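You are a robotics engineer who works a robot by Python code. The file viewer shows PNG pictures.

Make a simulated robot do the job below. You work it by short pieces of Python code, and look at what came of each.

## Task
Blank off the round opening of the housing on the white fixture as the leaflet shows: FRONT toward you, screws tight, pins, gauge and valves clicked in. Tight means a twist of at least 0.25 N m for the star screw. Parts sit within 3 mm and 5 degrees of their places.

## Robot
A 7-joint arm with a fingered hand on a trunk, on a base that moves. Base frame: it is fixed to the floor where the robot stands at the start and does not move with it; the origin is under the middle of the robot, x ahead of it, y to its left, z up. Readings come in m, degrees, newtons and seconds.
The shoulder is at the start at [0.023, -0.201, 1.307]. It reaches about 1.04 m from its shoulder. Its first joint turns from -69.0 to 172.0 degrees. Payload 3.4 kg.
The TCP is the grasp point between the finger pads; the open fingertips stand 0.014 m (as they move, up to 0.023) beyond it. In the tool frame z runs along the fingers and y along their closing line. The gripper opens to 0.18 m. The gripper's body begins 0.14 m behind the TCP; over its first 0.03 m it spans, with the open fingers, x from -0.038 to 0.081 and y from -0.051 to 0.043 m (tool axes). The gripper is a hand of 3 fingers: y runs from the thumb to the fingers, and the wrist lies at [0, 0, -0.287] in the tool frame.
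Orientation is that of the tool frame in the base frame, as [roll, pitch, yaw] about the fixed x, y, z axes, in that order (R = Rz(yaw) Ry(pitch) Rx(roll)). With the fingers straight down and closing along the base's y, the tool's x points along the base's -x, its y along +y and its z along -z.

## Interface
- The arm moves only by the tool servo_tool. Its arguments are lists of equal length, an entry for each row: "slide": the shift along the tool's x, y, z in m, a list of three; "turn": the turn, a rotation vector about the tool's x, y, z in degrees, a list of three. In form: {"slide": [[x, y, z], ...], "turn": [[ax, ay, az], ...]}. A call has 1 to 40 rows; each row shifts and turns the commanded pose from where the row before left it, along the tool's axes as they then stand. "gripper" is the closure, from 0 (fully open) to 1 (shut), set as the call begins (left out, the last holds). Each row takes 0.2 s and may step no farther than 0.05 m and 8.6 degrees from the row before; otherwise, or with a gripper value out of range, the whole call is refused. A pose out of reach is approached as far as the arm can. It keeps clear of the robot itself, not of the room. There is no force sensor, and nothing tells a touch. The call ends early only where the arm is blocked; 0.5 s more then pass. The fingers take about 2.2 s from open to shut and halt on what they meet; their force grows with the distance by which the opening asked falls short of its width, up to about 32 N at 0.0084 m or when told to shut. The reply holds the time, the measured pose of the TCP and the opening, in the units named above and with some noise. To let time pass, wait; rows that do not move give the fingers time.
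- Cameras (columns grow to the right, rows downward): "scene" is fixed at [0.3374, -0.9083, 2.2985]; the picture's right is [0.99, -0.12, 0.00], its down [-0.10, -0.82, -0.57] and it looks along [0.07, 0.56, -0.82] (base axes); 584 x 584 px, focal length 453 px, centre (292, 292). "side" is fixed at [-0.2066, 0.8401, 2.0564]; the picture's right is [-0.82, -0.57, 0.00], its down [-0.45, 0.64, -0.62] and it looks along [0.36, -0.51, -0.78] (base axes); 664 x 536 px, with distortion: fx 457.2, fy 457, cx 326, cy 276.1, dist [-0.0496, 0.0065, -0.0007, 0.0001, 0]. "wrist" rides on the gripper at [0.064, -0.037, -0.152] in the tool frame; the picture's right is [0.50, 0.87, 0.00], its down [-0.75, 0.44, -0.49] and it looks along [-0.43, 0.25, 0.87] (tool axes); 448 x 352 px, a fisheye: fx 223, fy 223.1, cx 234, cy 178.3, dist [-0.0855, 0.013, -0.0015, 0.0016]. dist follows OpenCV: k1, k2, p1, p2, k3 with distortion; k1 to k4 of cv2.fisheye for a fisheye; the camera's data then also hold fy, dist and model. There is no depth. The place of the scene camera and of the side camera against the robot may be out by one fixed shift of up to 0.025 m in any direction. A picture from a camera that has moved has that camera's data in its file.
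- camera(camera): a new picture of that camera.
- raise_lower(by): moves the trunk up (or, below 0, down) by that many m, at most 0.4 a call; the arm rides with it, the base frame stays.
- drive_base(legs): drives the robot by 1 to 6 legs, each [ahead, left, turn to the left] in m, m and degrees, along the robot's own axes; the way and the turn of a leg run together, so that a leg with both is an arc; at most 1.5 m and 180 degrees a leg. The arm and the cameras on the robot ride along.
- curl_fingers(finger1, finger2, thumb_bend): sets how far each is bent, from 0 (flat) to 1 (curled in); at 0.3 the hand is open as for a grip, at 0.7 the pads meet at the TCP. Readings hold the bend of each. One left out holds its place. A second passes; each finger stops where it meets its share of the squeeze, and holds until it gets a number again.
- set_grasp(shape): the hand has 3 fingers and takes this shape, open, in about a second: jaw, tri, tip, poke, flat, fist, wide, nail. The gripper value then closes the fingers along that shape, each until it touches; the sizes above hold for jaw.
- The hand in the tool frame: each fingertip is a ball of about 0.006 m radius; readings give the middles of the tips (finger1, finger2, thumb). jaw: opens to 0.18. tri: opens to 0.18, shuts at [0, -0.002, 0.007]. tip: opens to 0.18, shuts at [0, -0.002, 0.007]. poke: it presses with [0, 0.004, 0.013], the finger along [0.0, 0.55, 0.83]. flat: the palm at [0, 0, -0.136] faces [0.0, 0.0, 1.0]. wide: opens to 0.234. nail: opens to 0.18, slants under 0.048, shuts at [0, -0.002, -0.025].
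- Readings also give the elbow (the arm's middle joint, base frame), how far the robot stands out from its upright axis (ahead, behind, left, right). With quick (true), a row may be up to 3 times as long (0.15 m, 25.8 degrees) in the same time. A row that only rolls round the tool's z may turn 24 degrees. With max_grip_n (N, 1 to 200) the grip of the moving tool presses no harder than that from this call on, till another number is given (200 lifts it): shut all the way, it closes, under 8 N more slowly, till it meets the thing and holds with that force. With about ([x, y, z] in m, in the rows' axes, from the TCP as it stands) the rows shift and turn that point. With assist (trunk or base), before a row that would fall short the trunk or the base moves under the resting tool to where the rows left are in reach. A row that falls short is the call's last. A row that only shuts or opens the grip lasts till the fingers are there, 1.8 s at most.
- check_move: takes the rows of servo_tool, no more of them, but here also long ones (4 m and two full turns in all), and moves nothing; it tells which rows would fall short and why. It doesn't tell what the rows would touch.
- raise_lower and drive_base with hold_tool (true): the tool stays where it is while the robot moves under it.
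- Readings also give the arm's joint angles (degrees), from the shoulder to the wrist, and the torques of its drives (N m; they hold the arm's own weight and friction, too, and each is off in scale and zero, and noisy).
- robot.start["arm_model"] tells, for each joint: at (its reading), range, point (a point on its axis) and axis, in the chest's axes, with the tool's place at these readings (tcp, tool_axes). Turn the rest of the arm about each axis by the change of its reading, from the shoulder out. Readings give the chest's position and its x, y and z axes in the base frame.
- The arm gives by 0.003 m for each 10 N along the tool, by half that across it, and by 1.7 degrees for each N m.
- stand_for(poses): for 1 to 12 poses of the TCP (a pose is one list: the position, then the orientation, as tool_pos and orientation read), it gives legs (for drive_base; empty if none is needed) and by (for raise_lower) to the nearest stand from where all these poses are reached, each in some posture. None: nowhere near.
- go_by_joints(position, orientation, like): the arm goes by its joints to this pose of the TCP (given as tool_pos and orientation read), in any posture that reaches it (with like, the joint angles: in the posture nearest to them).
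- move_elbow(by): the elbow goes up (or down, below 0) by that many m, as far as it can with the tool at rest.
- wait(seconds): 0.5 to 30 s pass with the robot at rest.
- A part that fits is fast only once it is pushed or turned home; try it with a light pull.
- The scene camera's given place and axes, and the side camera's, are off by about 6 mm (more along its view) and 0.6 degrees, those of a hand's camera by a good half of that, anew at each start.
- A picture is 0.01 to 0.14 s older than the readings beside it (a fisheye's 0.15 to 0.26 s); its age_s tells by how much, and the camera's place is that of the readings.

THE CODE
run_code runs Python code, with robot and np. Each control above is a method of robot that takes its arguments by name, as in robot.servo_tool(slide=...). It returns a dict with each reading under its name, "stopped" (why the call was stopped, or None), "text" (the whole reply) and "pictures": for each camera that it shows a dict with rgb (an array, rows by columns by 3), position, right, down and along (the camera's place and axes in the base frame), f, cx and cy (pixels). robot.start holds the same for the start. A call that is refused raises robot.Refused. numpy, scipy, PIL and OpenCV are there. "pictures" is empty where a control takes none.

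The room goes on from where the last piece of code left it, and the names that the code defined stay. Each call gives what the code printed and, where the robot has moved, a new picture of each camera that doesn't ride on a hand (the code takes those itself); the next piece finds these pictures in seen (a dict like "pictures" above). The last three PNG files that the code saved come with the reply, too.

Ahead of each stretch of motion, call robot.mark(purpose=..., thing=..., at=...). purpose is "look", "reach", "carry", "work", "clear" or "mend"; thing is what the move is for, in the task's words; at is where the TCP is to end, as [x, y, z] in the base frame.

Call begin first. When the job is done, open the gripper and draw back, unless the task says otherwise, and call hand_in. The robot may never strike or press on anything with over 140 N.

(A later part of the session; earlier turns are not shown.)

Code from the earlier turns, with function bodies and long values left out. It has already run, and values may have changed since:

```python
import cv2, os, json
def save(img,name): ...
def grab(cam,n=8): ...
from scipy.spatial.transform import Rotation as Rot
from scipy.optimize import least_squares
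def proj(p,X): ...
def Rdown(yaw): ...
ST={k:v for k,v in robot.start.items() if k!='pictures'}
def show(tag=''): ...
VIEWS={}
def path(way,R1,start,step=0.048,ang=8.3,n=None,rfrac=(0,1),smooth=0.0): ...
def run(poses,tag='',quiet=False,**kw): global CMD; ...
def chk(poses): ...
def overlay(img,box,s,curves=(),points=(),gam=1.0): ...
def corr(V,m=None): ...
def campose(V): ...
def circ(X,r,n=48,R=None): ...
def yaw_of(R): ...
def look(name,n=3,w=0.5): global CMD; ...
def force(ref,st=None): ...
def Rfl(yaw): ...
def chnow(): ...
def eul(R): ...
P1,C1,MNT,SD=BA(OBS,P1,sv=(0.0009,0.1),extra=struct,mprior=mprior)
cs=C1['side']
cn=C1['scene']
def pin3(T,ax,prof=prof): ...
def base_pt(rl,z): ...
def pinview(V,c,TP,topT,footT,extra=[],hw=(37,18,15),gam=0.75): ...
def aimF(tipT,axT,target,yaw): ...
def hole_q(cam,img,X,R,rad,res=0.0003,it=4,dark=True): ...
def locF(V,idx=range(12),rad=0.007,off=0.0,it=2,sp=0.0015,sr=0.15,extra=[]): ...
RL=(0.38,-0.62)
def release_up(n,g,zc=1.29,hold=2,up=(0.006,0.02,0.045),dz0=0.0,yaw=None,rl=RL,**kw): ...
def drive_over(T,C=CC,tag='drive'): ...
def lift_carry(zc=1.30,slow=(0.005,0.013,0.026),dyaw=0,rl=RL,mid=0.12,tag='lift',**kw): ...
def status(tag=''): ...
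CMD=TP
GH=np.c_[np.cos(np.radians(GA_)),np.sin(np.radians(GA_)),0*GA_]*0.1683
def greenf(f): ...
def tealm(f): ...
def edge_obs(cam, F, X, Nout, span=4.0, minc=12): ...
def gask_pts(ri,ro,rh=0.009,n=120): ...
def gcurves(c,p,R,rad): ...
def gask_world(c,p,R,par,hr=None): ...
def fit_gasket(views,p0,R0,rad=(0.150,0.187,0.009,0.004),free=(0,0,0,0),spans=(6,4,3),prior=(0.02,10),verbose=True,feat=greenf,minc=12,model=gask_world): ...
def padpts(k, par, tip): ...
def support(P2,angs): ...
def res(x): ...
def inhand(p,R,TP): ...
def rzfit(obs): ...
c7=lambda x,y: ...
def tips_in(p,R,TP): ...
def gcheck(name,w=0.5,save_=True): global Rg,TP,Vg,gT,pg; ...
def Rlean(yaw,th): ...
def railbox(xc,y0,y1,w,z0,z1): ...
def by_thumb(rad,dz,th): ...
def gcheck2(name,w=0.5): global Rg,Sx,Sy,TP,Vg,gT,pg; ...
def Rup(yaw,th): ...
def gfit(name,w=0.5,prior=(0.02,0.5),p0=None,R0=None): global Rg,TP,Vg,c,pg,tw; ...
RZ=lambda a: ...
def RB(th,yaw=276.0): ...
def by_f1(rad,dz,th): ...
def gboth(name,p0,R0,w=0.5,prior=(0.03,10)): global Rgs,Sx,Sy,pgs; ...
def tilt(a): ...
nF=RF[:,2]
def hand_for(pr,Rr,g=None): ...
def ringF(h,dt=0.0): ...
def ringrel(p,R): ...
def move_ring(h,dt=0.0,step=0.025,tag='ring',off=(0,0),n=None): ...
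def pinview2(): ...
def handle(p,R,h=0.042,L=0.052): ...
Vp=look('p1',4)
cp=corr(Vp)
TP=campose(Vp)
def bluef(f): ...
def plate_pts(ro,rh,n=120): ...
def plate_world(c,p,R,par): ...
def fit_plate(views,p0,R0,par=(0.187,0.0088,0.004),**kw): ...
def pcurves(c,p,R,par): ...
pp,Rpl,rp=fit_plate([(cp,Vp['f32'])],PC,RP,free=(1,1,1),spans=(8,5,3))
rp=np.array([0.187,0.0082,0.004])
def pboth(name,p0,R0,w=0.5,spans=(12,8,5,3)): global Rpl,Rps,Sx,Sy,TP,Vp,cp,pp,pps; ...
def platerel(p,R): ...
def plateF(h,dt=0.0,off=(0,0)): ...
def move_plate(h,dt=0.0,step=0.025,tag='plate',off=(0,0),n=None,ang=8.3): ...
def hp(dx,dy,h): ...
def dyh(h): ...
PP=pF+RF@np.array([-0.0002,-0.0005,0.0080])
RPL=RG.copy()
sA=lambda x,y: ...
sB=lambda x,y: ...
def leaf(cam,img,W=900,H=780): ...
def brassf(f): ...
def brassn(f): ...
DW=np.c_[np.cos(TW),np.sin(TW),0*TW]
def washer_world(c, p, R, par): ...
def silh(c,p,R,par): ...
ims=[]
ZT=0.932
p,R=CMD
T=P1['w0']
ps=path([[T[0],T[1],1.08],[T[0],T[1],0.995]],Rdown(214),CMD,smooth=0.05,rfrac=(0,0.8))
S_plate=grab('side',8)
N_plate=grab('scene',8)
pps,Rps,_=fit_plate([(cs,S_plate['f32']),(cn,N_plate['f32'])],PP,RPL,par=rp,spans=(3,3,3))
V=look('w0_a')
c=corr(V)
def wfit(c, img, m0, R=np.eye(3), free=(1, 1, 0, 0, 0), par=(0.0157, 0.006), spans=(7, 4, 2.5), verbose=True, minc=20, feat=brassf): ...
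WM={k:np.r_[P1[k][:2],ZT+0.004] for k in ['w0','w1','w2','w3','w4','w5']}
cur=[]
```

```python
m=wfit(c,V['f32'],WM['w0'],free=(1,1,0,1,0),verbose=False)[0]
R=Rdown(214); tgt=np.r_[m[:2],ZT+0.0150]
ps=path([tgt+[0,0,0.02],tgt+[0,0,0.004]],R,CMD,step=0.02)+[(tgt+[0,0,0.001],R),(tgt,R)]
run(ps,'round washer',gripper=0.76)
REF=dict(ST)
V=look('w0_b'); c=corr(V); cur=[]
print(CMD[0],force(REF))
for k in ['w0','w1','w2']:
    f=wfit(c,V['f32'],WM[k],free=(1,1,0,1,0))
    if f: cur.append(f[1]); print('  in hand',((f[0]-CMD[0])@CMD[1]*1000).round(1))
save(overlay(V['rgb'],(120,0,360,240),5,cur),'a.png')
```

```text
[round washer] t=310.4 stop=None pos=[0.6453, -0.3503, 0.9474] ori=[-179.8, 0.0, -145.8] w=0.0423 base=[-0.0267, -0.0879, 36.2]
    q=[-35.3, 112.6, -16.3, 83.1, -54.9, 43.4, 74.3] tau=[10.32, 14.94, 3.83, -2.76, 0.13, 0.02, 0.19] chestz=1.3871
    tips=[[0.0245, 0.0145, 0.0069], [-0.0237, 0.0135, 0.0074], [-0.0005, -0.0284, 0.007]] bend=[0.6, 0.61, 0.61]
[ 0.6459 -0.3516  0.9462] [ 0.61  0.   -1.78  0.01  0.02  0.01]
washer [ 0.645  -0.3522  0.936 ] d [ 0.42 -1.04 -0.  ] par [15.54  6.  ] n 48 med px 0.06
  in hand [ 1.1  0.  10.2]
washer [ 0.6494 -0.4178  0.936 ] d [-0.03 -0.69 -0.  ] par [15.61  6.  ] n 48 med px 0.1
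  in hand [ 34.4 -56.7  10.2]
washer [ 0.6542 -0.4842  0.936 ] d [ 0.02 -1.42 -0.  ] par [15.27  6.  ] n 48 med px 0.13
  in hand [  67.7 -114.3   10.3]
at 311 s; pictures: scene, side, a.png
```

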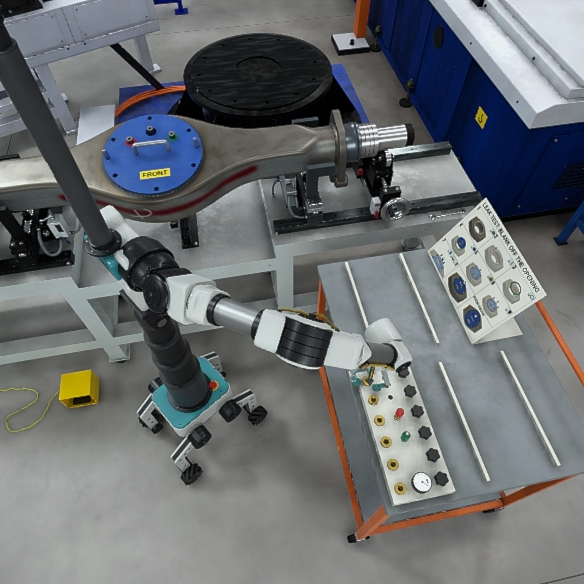

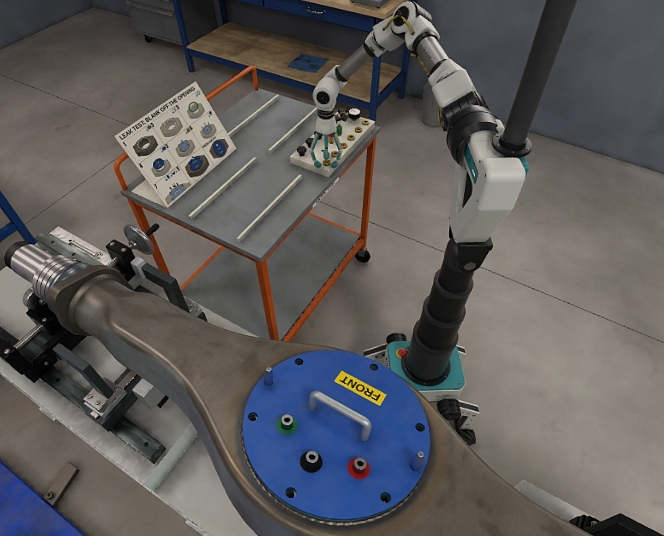

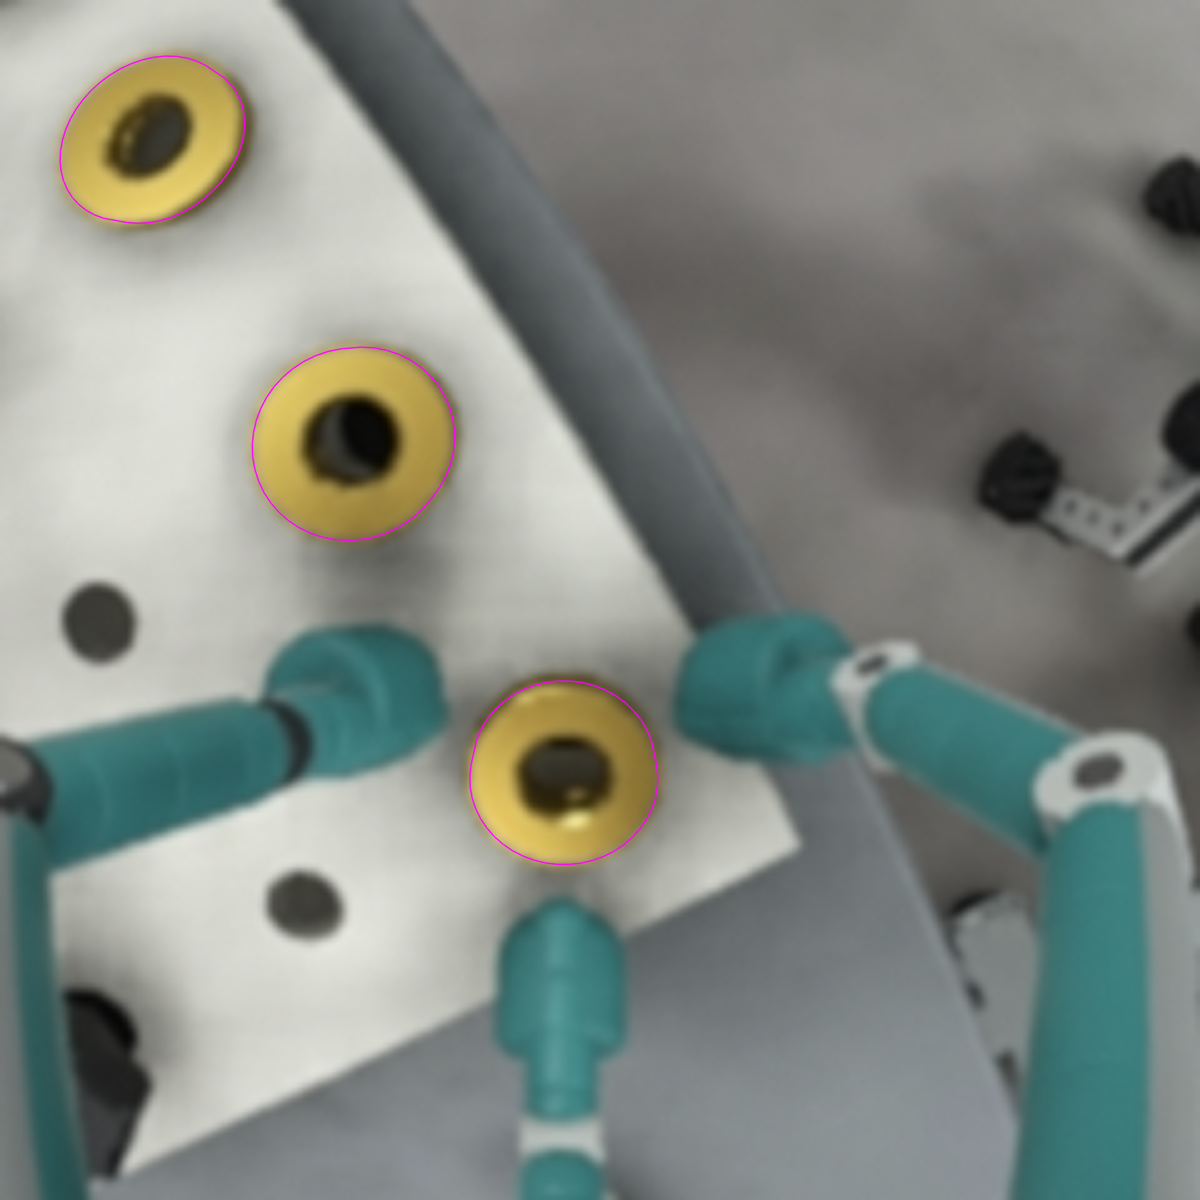

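```python
p,R=CMD
t=p+R@np.array([0.0010,0,0.0006])
r=run([(t,R)]*5,'close',gripper=1.0,max_grip_n=6)
print(force(REF))
V=look('w0_c'); c=corr(V); cur=[]
show('after'); print(CMD[0],force(REF))
for k in ['w0','w1']:
    f=wfit(c,V['f32'],WM[k],free=(1,1,0,1,0))
    if f: cur.append(f[1]); print('  in hand',((f[0]-CMD[0])@CMD[1]*1000).round(1))
save(overlay(V['rgb'],(120,0,360,240),5,cur),'a.png')
```

```text
[close] t=312.1 stop=None pos=[0.6456, -0.3507, 0.9466] ori=[-179.8, 0.0, -145.8] w=0.0269 base=[-0.0267, -0.0879, 36.2]
    q=[-35.3, 112.4, -16.4, 83.0, -54.9, 43.5, 74.2] tau=[10.7, 15.33, 3.6, -2.42, 0.08, -0.11, 0.28] chestz=1.3871
    tips=[[0.0179, 0.0108, 0.0066], [-0.0169, 0.0101, 0.0066], [-0.0005, -0.0198, 0.0064]] bend=[0.64, 0.64, 0.64]
[-0.33  0.07  0.22  0.04  0.05  0.08]
[after] t=312.6 stop=None pos=[0.6455, -0.3506, 0.9466] ori=[-179.8, 0.0, -145.8] w=0.0274 base=[-0.0267, -0.0879, 36.2]
    q=[-35.3, 112.5, -16.4, 83.0, -54.9, 43.4, 74.2] tau=[9.84, 15.49, 4.24, -2.5, 0.23, -0.08, 0.2] chestz=1.3871
    tips=[[0.0179, 0.0108, 0.0066], [-0.0169, 0.0101, 0.0066], [-0.0005, -0.0198, 0.0064]] bend=[0.64, 0.64, 0.64]
[ 0.646  -0.3514  0.946 ] [-0.17 -0.66  0.29  0.03  0.    0.01]
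washer [ 0.646  -0.3504  0.936 ] d [1.46 0.68 0.  ] par [15.56  6.  ] n 48 med px 0.14
  in hand [-0.6  0.8 10. ]
washer [ 0.6502 -0.4166  0.936 ] d [ 0.78  0.54 -0.  ] par [15.6  6. ] n 48 med px 0.11
  in hand [ 33.3 -56.2  10.1]
at 313 s; pictures: scene, side, a.png
```

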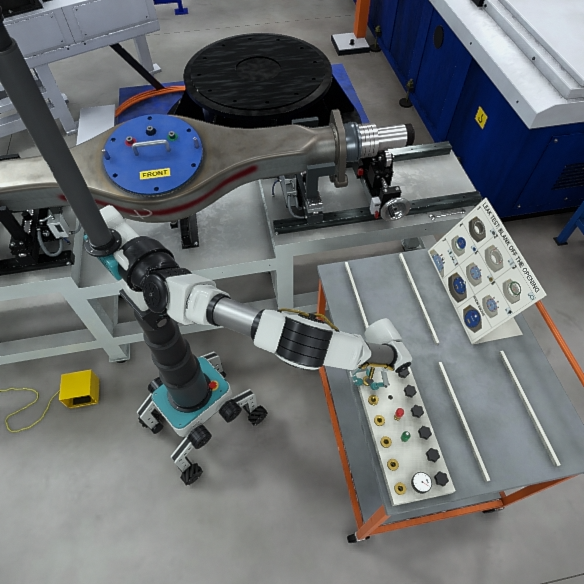

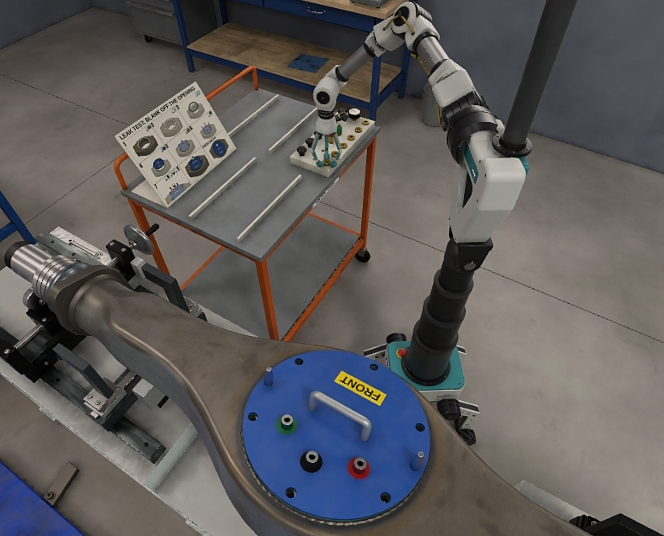

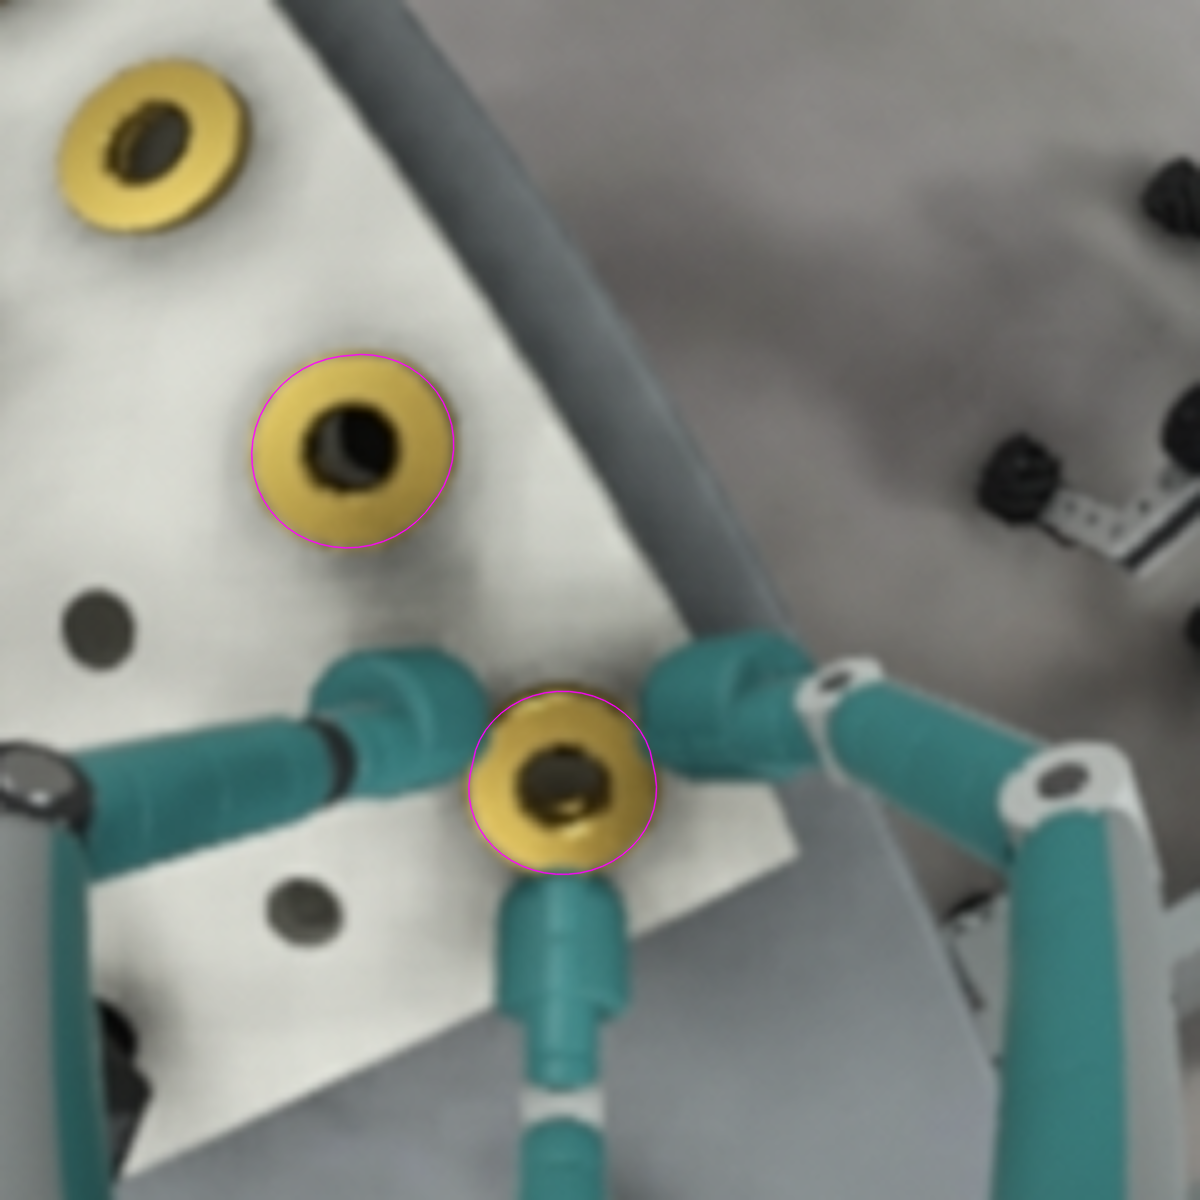

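```python
HP={9:0,7:1,5:3,3:4,1:5,11:7}
def hole(i,p=None,R=None): return (PP if p is None else p)+(RPL if R is None else R)@GH[HP[i]]
robot.mark(purpose='carry',thing='washer',at=list(hole(3)+nF*0.014))
p,R=CMD
run([(p+[0,0,d],R) for d in (0.004,0.012,0.024,0.036)],'lift')
def w_inhand(V,z=0.010,verbose=True,free=(1,1,0,1,0)):
    c=corr(V); p,R=campose(V); Rw=R@np.diag([1,-1,-1])
    f=wfit(c,V['f32'],p+R@[0,0,z],Rw,free=free,verbose=verbose)
    if f is None: return None
    g=(f[0]-p)@R
    if verbose: print('  in hand',(g*1000).round(2))
    return g,f[1]
V=look('w0_d'); c=corr(V); g,cu=w_inhand(V); show('after')
save(np.hstack([overlay(VIEWS['w0_c']['rgb'],(190,110,280,200),7),overlay(V['rgb'],(190,110,280,200),7)]),'a.png')
save(overlay(V['rgb'],(120,0,360,240),5,[cu]),'b.png')
```

```text
[lift] t=313.9 stop=None pos=[0.6452, -0.351, 0.9822] ori=[-179.8, 0.1, -145.8] w=0.0274 base=[-0.0267, -0.0878, 36.2]
    q=[-26.8, 114.5, -22.0, 85.5, -54.5, 46.0, 74.4] tau=[10.19, 17.18, 4.29, -2.62, 0.34, 0.17, 0.22] chestz=1.3871
    tips=[[0.0179, 0.0108, 0.0066], [-0.0169, 0.0101, 0.0066], [-0.0005, -0.0198, 0.0064]] bend=[0.64, 0.64, 0.64]
washer [ 0.6447 -0.3508  0.9716] d [-0.4  -0.69  0.  ] par [15.51  6.  ] n 48 med px 0.19
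  in hand [-0.4   0.69 10.  ]
[after] t=314.4 stop=None pos=[0.6452, -0.3512, 0.9821] ori=[-179.8, 0.0, -145.8] w=0.0274 base=[-0.0267, -0.0878, 36.2]
    q=[-26.8, 114.5, -22.0, 85.4, -54.5, 46.1, 74.4] tau=[9.65, 16.82, 4.39, -3.26, 0.26, 0.12, 0.22] chestz=1.3871
    tips=[[0.0179, 0.0108, 0.0066], [-0.0169, 0.0101, 0.0066], [-0.0005, -0.0198, 0.0064]] bend=[0.64, 0.64, 0.64]
at 314 s; pictures: scene, side, a.png, b.png
```

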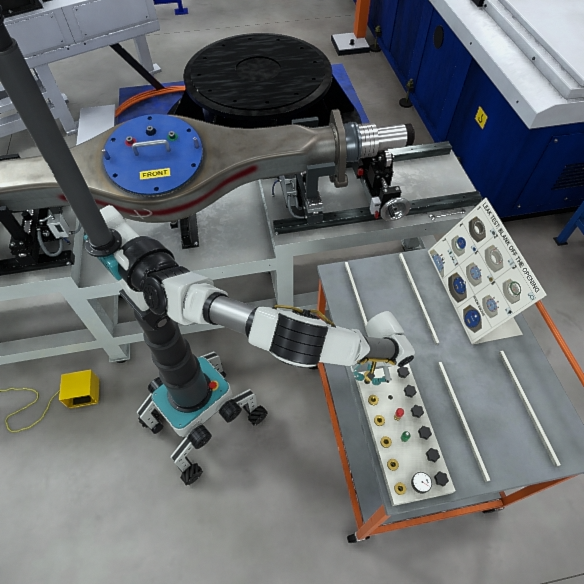

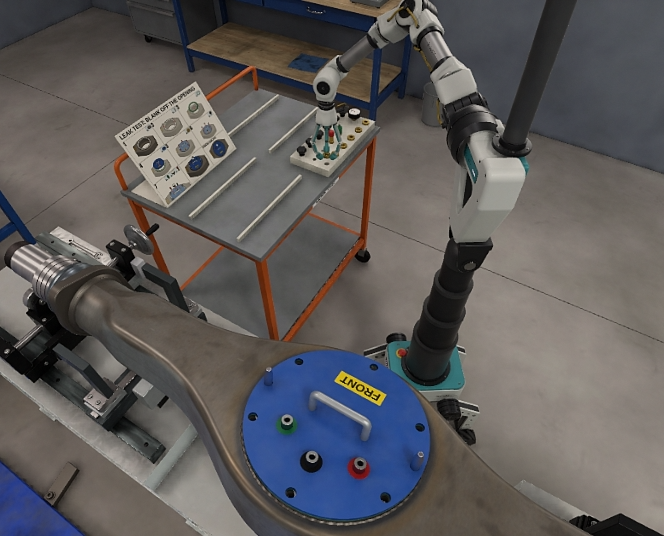

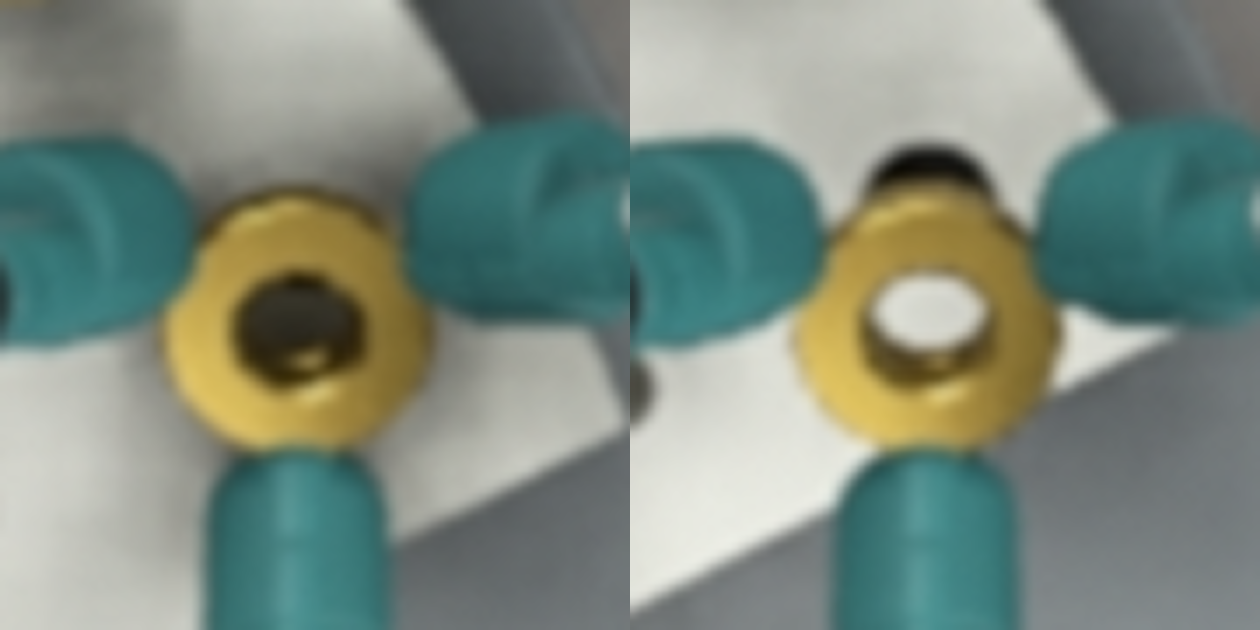

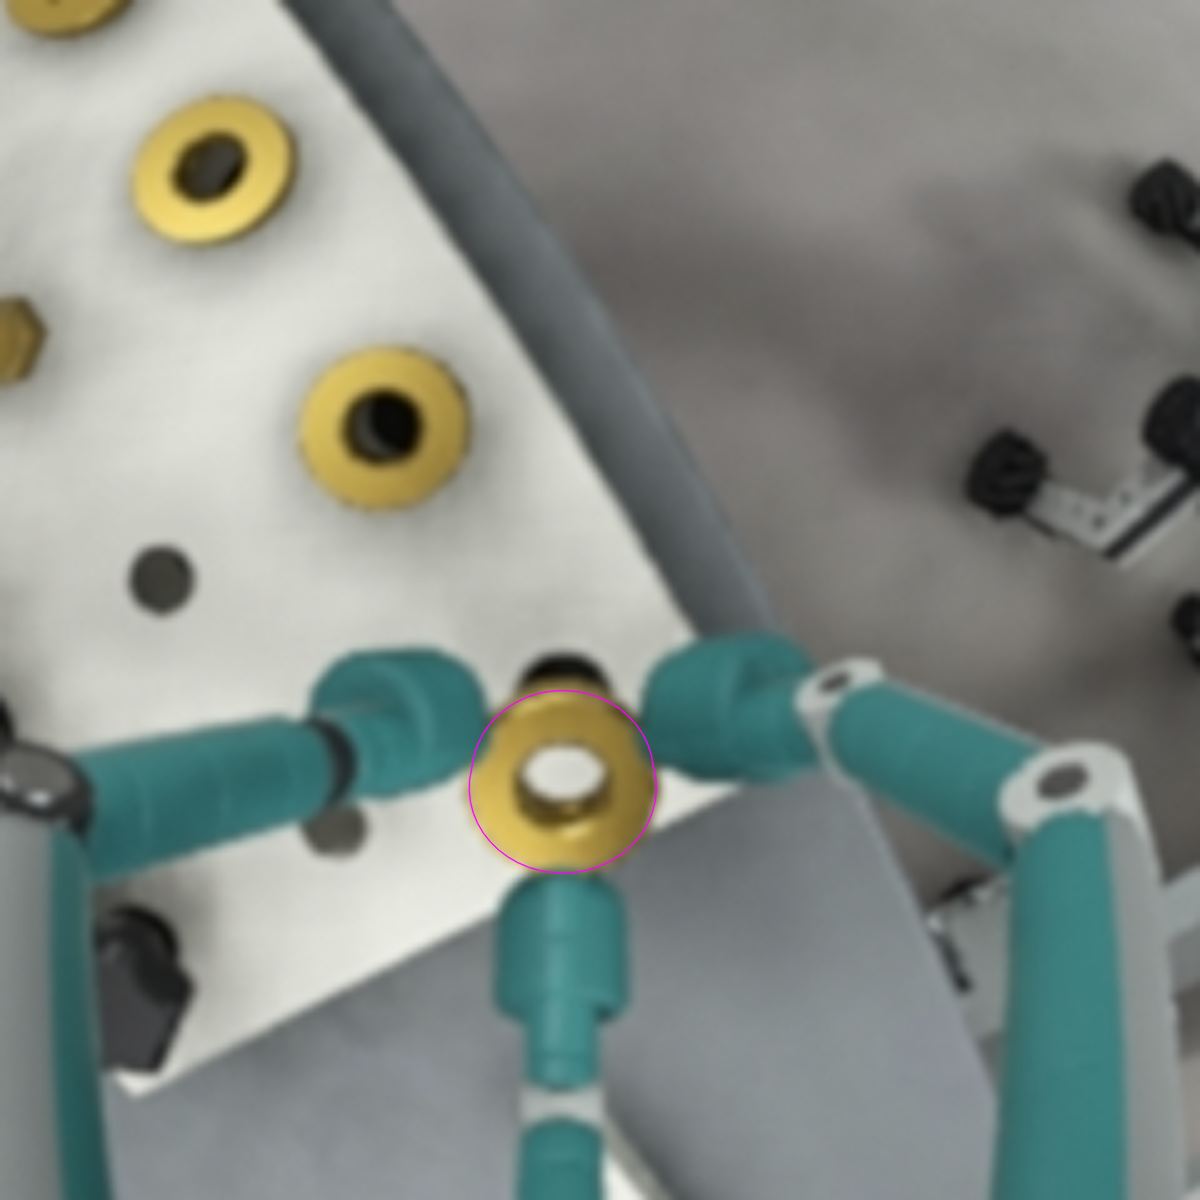

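```python
p,R=CMD
run(path([p+[0,0,0.1],base_pt(RL,1.30)],R,CMD,smooth=0.08),'up',quiet=True)
print(ST['grip_width'])
H=hole(3); drive_over(H)
yw=yaw_of(CMD[1]); print('yaw',yw)
Rt=Rfl(334)
ps=path([H+nF*(0.014+0.05)],Rt,CMD)
print(chk(ps)[:200])
run(ps,'hover')
def plate_look(name,z=0.010,show_=True,spans=(8,5,3)):
    global Vp,cp,TP,pp,Rpl
    Vp=look(name); cp=corr(Vp); TP=campose(Vp)
    pp,Rpl,_=fit_plate([(cp,Vp['f32'])],PP,RPL,par=rp,spans=spans,prior=(0.004,0.4))
    print('d plate',((pp-PP)*1000).round(1),Rot.from_matrix(RPL.T@Rpl).as_rotvec(degrees=True).round(2))
plate_look('w0_e'); g,cu=w_inhand(Vp)
save(overlay(Vp['rgb'],(0,0,448,352),3,pcurves(cp,pp,Rpl,rp)[:-1]+[cu]),'a.png')
save(overlay(Vp['rgb'],(170,80,300,210),8,pcurves(cp,pp,Rpl,rp)[:-1]+[cu]),'b.png')
```

```text
0.0284
[drive] t=322.1 stop=None pos=[-0.0583, 0.7314, 1.3016] ori=[179.7, 0.0, -25.8] w=0.0284 base=[0.0418, 0.0039, 156.8]
    q=[1.2, 133.4, -28.9, 79.6, -41.1, 78.0, 64.4] tau=[7.43, 16.86, 4.8, -5.71, 0.5, 0.08, 0.17] chestz=1.3879
    tips=[[0.0168, 0.0098, 0.0072], [-0.0169, 0.0101, 0.0066], [-0.0005, -0.0198, 0.0064]] bend=[0.64, 0.64, 0.64]
yaw -25.800000000000008
every row is in reach
fingertips at the last pose, as now bent (base frame): [[-0.026, 0.702, 1.257], [-0.056, 0.716, 1.261], [-0.028, 0.735, 1.264]]
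[hover] t=323.1 stop=None pos=[-0.036, 0.7154, 1.2657] ori=[-168.8, 6.5, -25.0] w=0.0283 base=[0.0419, 0.0038, 156.7]
    q=[13.0, 136.2, -35.9, 98.5, -55.8, 62.1, 76.9] tau=[4.61, 15.07, 5.15, -5.14, 0.39, 0.05, 0.15] chestz=1.3876
    tips=[[0.0168, 0.0098, 0.0072], [-0.0169, 0.0101, 0.0066], [-0.0005, -0.0198, 0.0064]] bend=[0.64, 0.64, 0.64]
fit [-0.0266  0.5664  1.1716] [  0.3  -12.34  94.12] par [0.187  0.0082 0.004 ] n [160] med px 0.2 sd [0.15 0.1  0.15] [0.07 0.08 0.05] [0. 0. 0.]
d plate [-0.8 -0.9  2.4] [ 0.23  0.3  -0.06]
washer [-0.0373  0.7184  1.2568] d [-1.4  -0.43 -0.  ] par [15.21  6.  ] n 48 med px 0.36
  in hand [-1.4   0.43 10.  ]
at 324 s; pictures: scene, side, a.png, b.png
```

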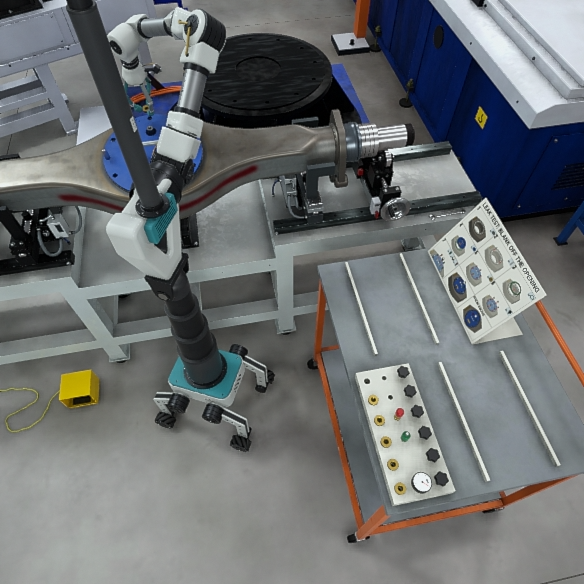

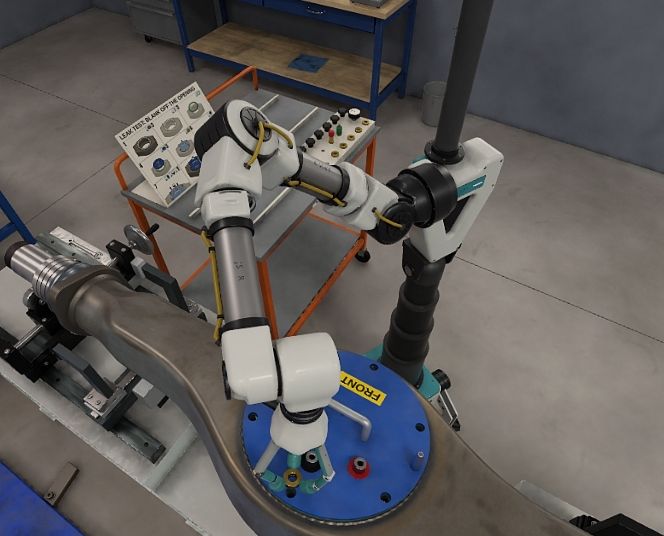

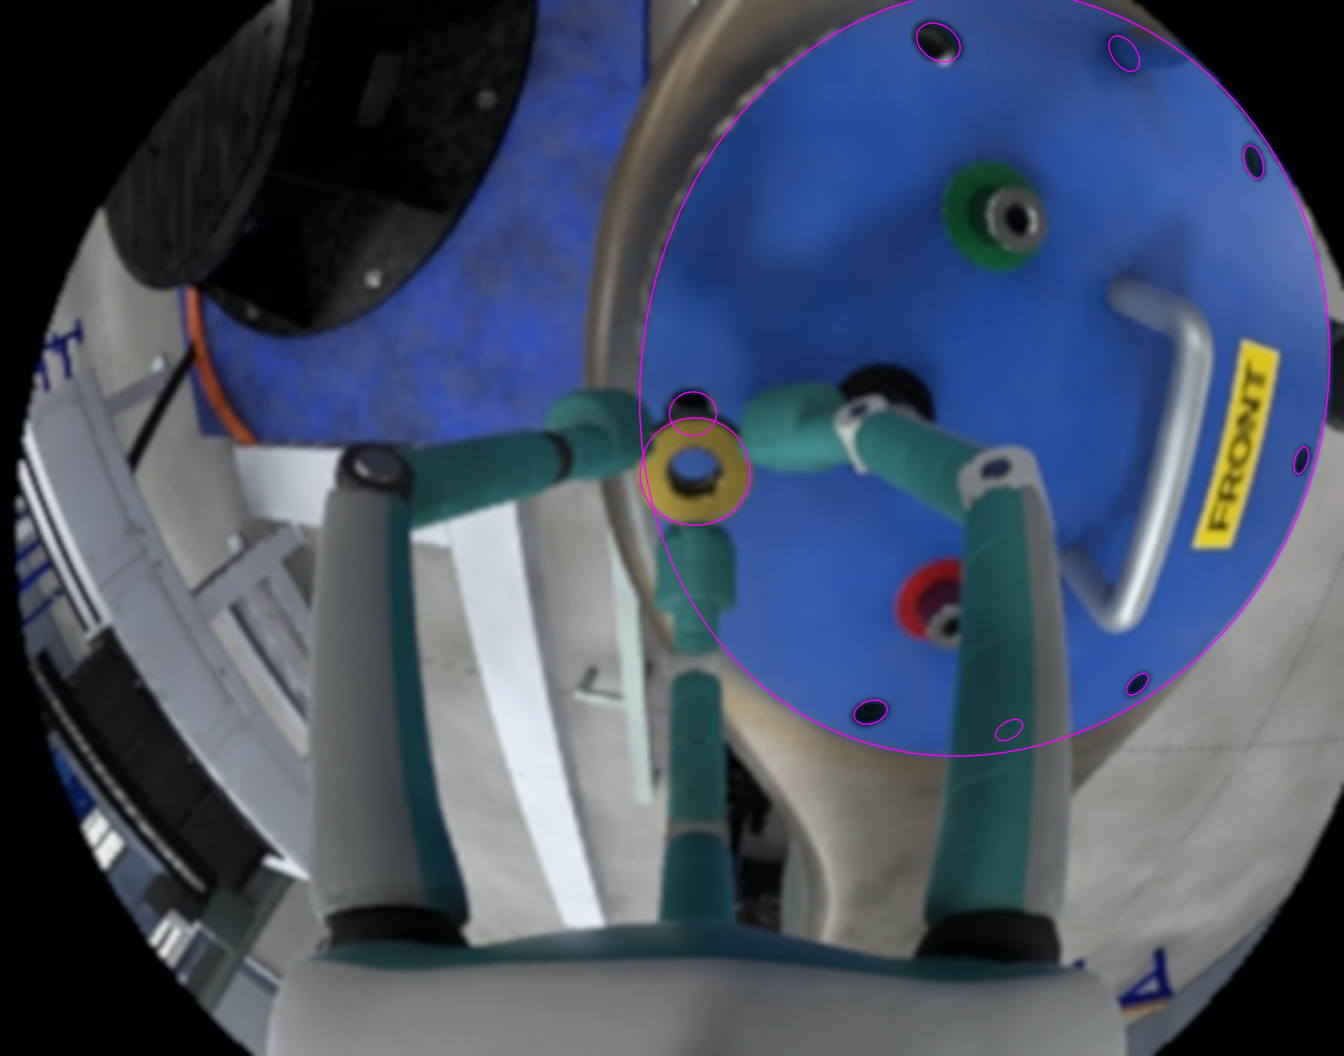

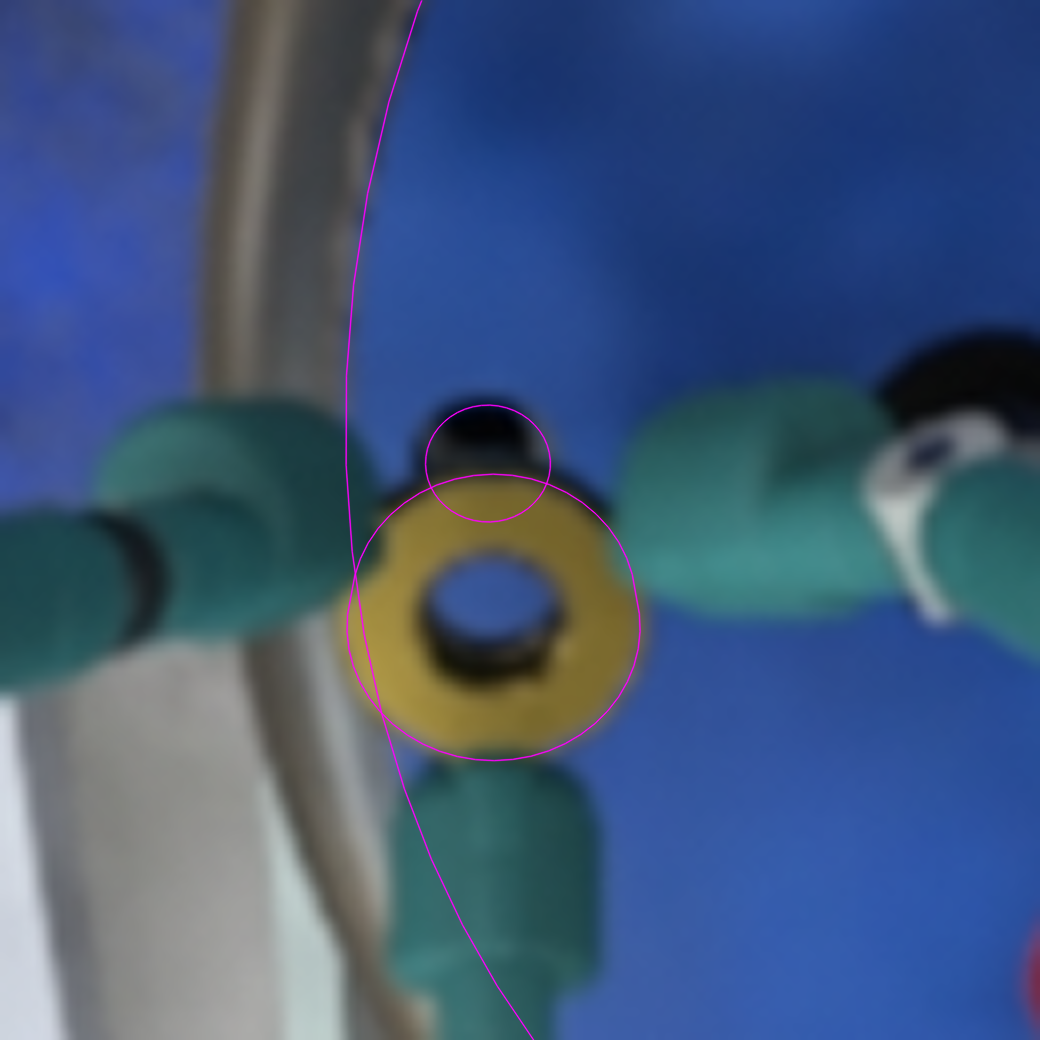

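```python
def top_world(c,p,R,par):
    Nw=DW@R.T; Xw=p+Nw*par[0]
    return Xw,Nw
def wtop(c,img,t0,R,spans=(5,3,2.5),verbose=True,r0=0.0155,minc=15,bore=False):
    # centre of the washer's top face, in the plane through t0
    F=brassf(img); x=np.r_[0,0,r0]
    for sp in spans:
        edge_obs.n=R[:,2]; X,Nw=top_world(c,t0+R@np.r_[x[:2],0],R,x[2:])
        o=edge_obs(c,F,X,Nw,span=sp,minc=minc)
        # drop points next to a finger
        o=[a for a in o if not (lambda q:q[1]>q[0]*1.15 and q[1]>q[2]*0.95)(img[int(round((a[1]+2*a[2])[1])),int(round((a[1]+2*a[2])[0]))])]
        if len(o)<12: return None
        ii=[a[0] for a in o]; U=np.array([a[1] for a in o]); Nn=np.array([a[2] for a in o])
        s=least_squares(lambda y:((proj(c,top_world(c,t0+R@np.r_[y[:2],0],R,y[2:])[0][ii])-U)*Nn).sum(1)/0.3,x,loss='soft_l1',x_scale=0.001); x=s.x
    t=t0+R@np.r_[x[:2],0]
    if verbose: print('top',t.round(4),'d',(x[:2]*1000).round(2),'r',round(x[2]*1000,2),'n',len(o),'med px',round(float(np.median(np.abs(s.fun))*0.3),2))
    return t,proj(c,circ(t,x[2],R=R))
FL=np.diag([1,-1,-1])
def w_inhand(V,z=0.006,verbose=True):
    c=corr(V); p,R=campose(V); f=wtop(c,V['f32'],p+R@[0,0,z],R@FL,verbose=verbose)
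    if f is None: return None
    g=(f[0]-p)@R
    if verbose: print('  top in hand',(g*1000).round(2),'tips mean',(np.mean(V['st']['fingertips'],0)*1000).round(1))
    return g,f[1]
for k in ['w0_b','w0_c','w0_d','w0_e']: g,cu=w_inhand(VIEWS[k])
gW=g
Ht=hole(3,pp,Rpl); nn=Rpl[:,2]
Rt=Rot.align_vectors([-nn],[CMD[1][:,2]])[0].as_matrix()@CMD[1]
tgt=Ht+nn*0.008-Rt@gW
print('lateral',((tgt-CMD[0])@Rpl*1000).round(1))
ps=path([tgt+nn*0.02,tgt+nn*0.006],Rt,CMD,step=0.02)
run(ps,'low'); REF=dict(ST)
plate_look('w0_f'); g,cu=w_inhand(Vp)
def werr(i,g): 
    e=(TP[0]+TP[1]@g-hole(i,pp,Rpl))@Rpl; print('washer top vs hole (plate axes, mm)',(e*1000).round(2),'tilt',np.degrees((Rpl.T@-TP[1][:,2])[:2]).round(2)); return e
werr(3,g)
save(overlay(Vp['rgb'],(0,0,448,352),3,pcurves(cp,pp,Rpl,rp)[:-1]+[cu]),'a.png')
save(overlay(Vp['rgb'],(170,80,300,210),8,pcurves(cp,pp,Rpl,rp)[:-1]+[cu]),'b.png')
```

```text
top [ 0.6444 -0.3533  0.9402] d [2.21 0.6 ] r 15.89 n 48 med px 0.21
  top in hand [ 2.21 -0.6   6.  ] tips mean [ 0.1 -0.1  7.1]
top [ 0.6454 -0.3519  0.94  ] d [0.84 0.1 ] r 16.12 n 30 med px 0.17
  top in hand [ 0.84 -0.1   6.  ] tips mean [0.2 0.4 6.5]
top [ 0.644  -0.3523  0.9756] d [1.05 0.21] r 16.14 n 32 med px 0.37
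  top in hand [ 1.05 -0.21  6.  ] tips mean [0.2 0.4 6.5]
top [-0.0357  0.7177  1.2607] d [-0.1   0.41] r 15.89 n 33 med px 0.15
  top in hand [-0.1  -0.41  6.  ] tips mean [-0.2  0.   6.7]
lateral [  1.3   1.6 -46.7]
[low] t=324.9 stop=None pos=[-0.039, 0.7266, 1.2262] ori=[-169.5, 6.2, -25.3] w=0.0286 base=[0.0419, 0.0038, 156.7]
    q=[10.2, 133.0, -36.8, 97.9, -57.5, 58.9, 77.7] tau=[6.1, 16.08, 4.9, -4.28, 0.2, -0.13, 0.21] chestz=1.3876
    tips=[[0.0168, 0.0098, 0.0072], [-0.0169, 0.0101, 0.0066], [-0.0005, -0.0198, 0.0064]] bend=[0.64, 0.64, 0.64]
fit [-0.0275  0.5662  1.1688] [  1.08 -12.46  93.71] par [0.187  0.0082 0.004 ] n [97] med px 0.16 sd [0.21 0.1  0.26] [0.08 0.15 0.07] [0. 0. 0.]
d plate [-1.6 -1.2 -0.4] [ 0.92  0.17 -0.46]
top [-0.0398  0.7271  1.2202] d [0.08 0.56] r 16.13 n 31 med px 0.13
  top in hand [ 0.08 -0.56  6.  ] tips mean [-0.4 -0.3  6.8]
washer top vs hole (plate axes, mm) [ 0.37  2.09 15.36] tilt [0.33 0.65]
at 325 s; pictures: scene, side, a.png, b.png
```

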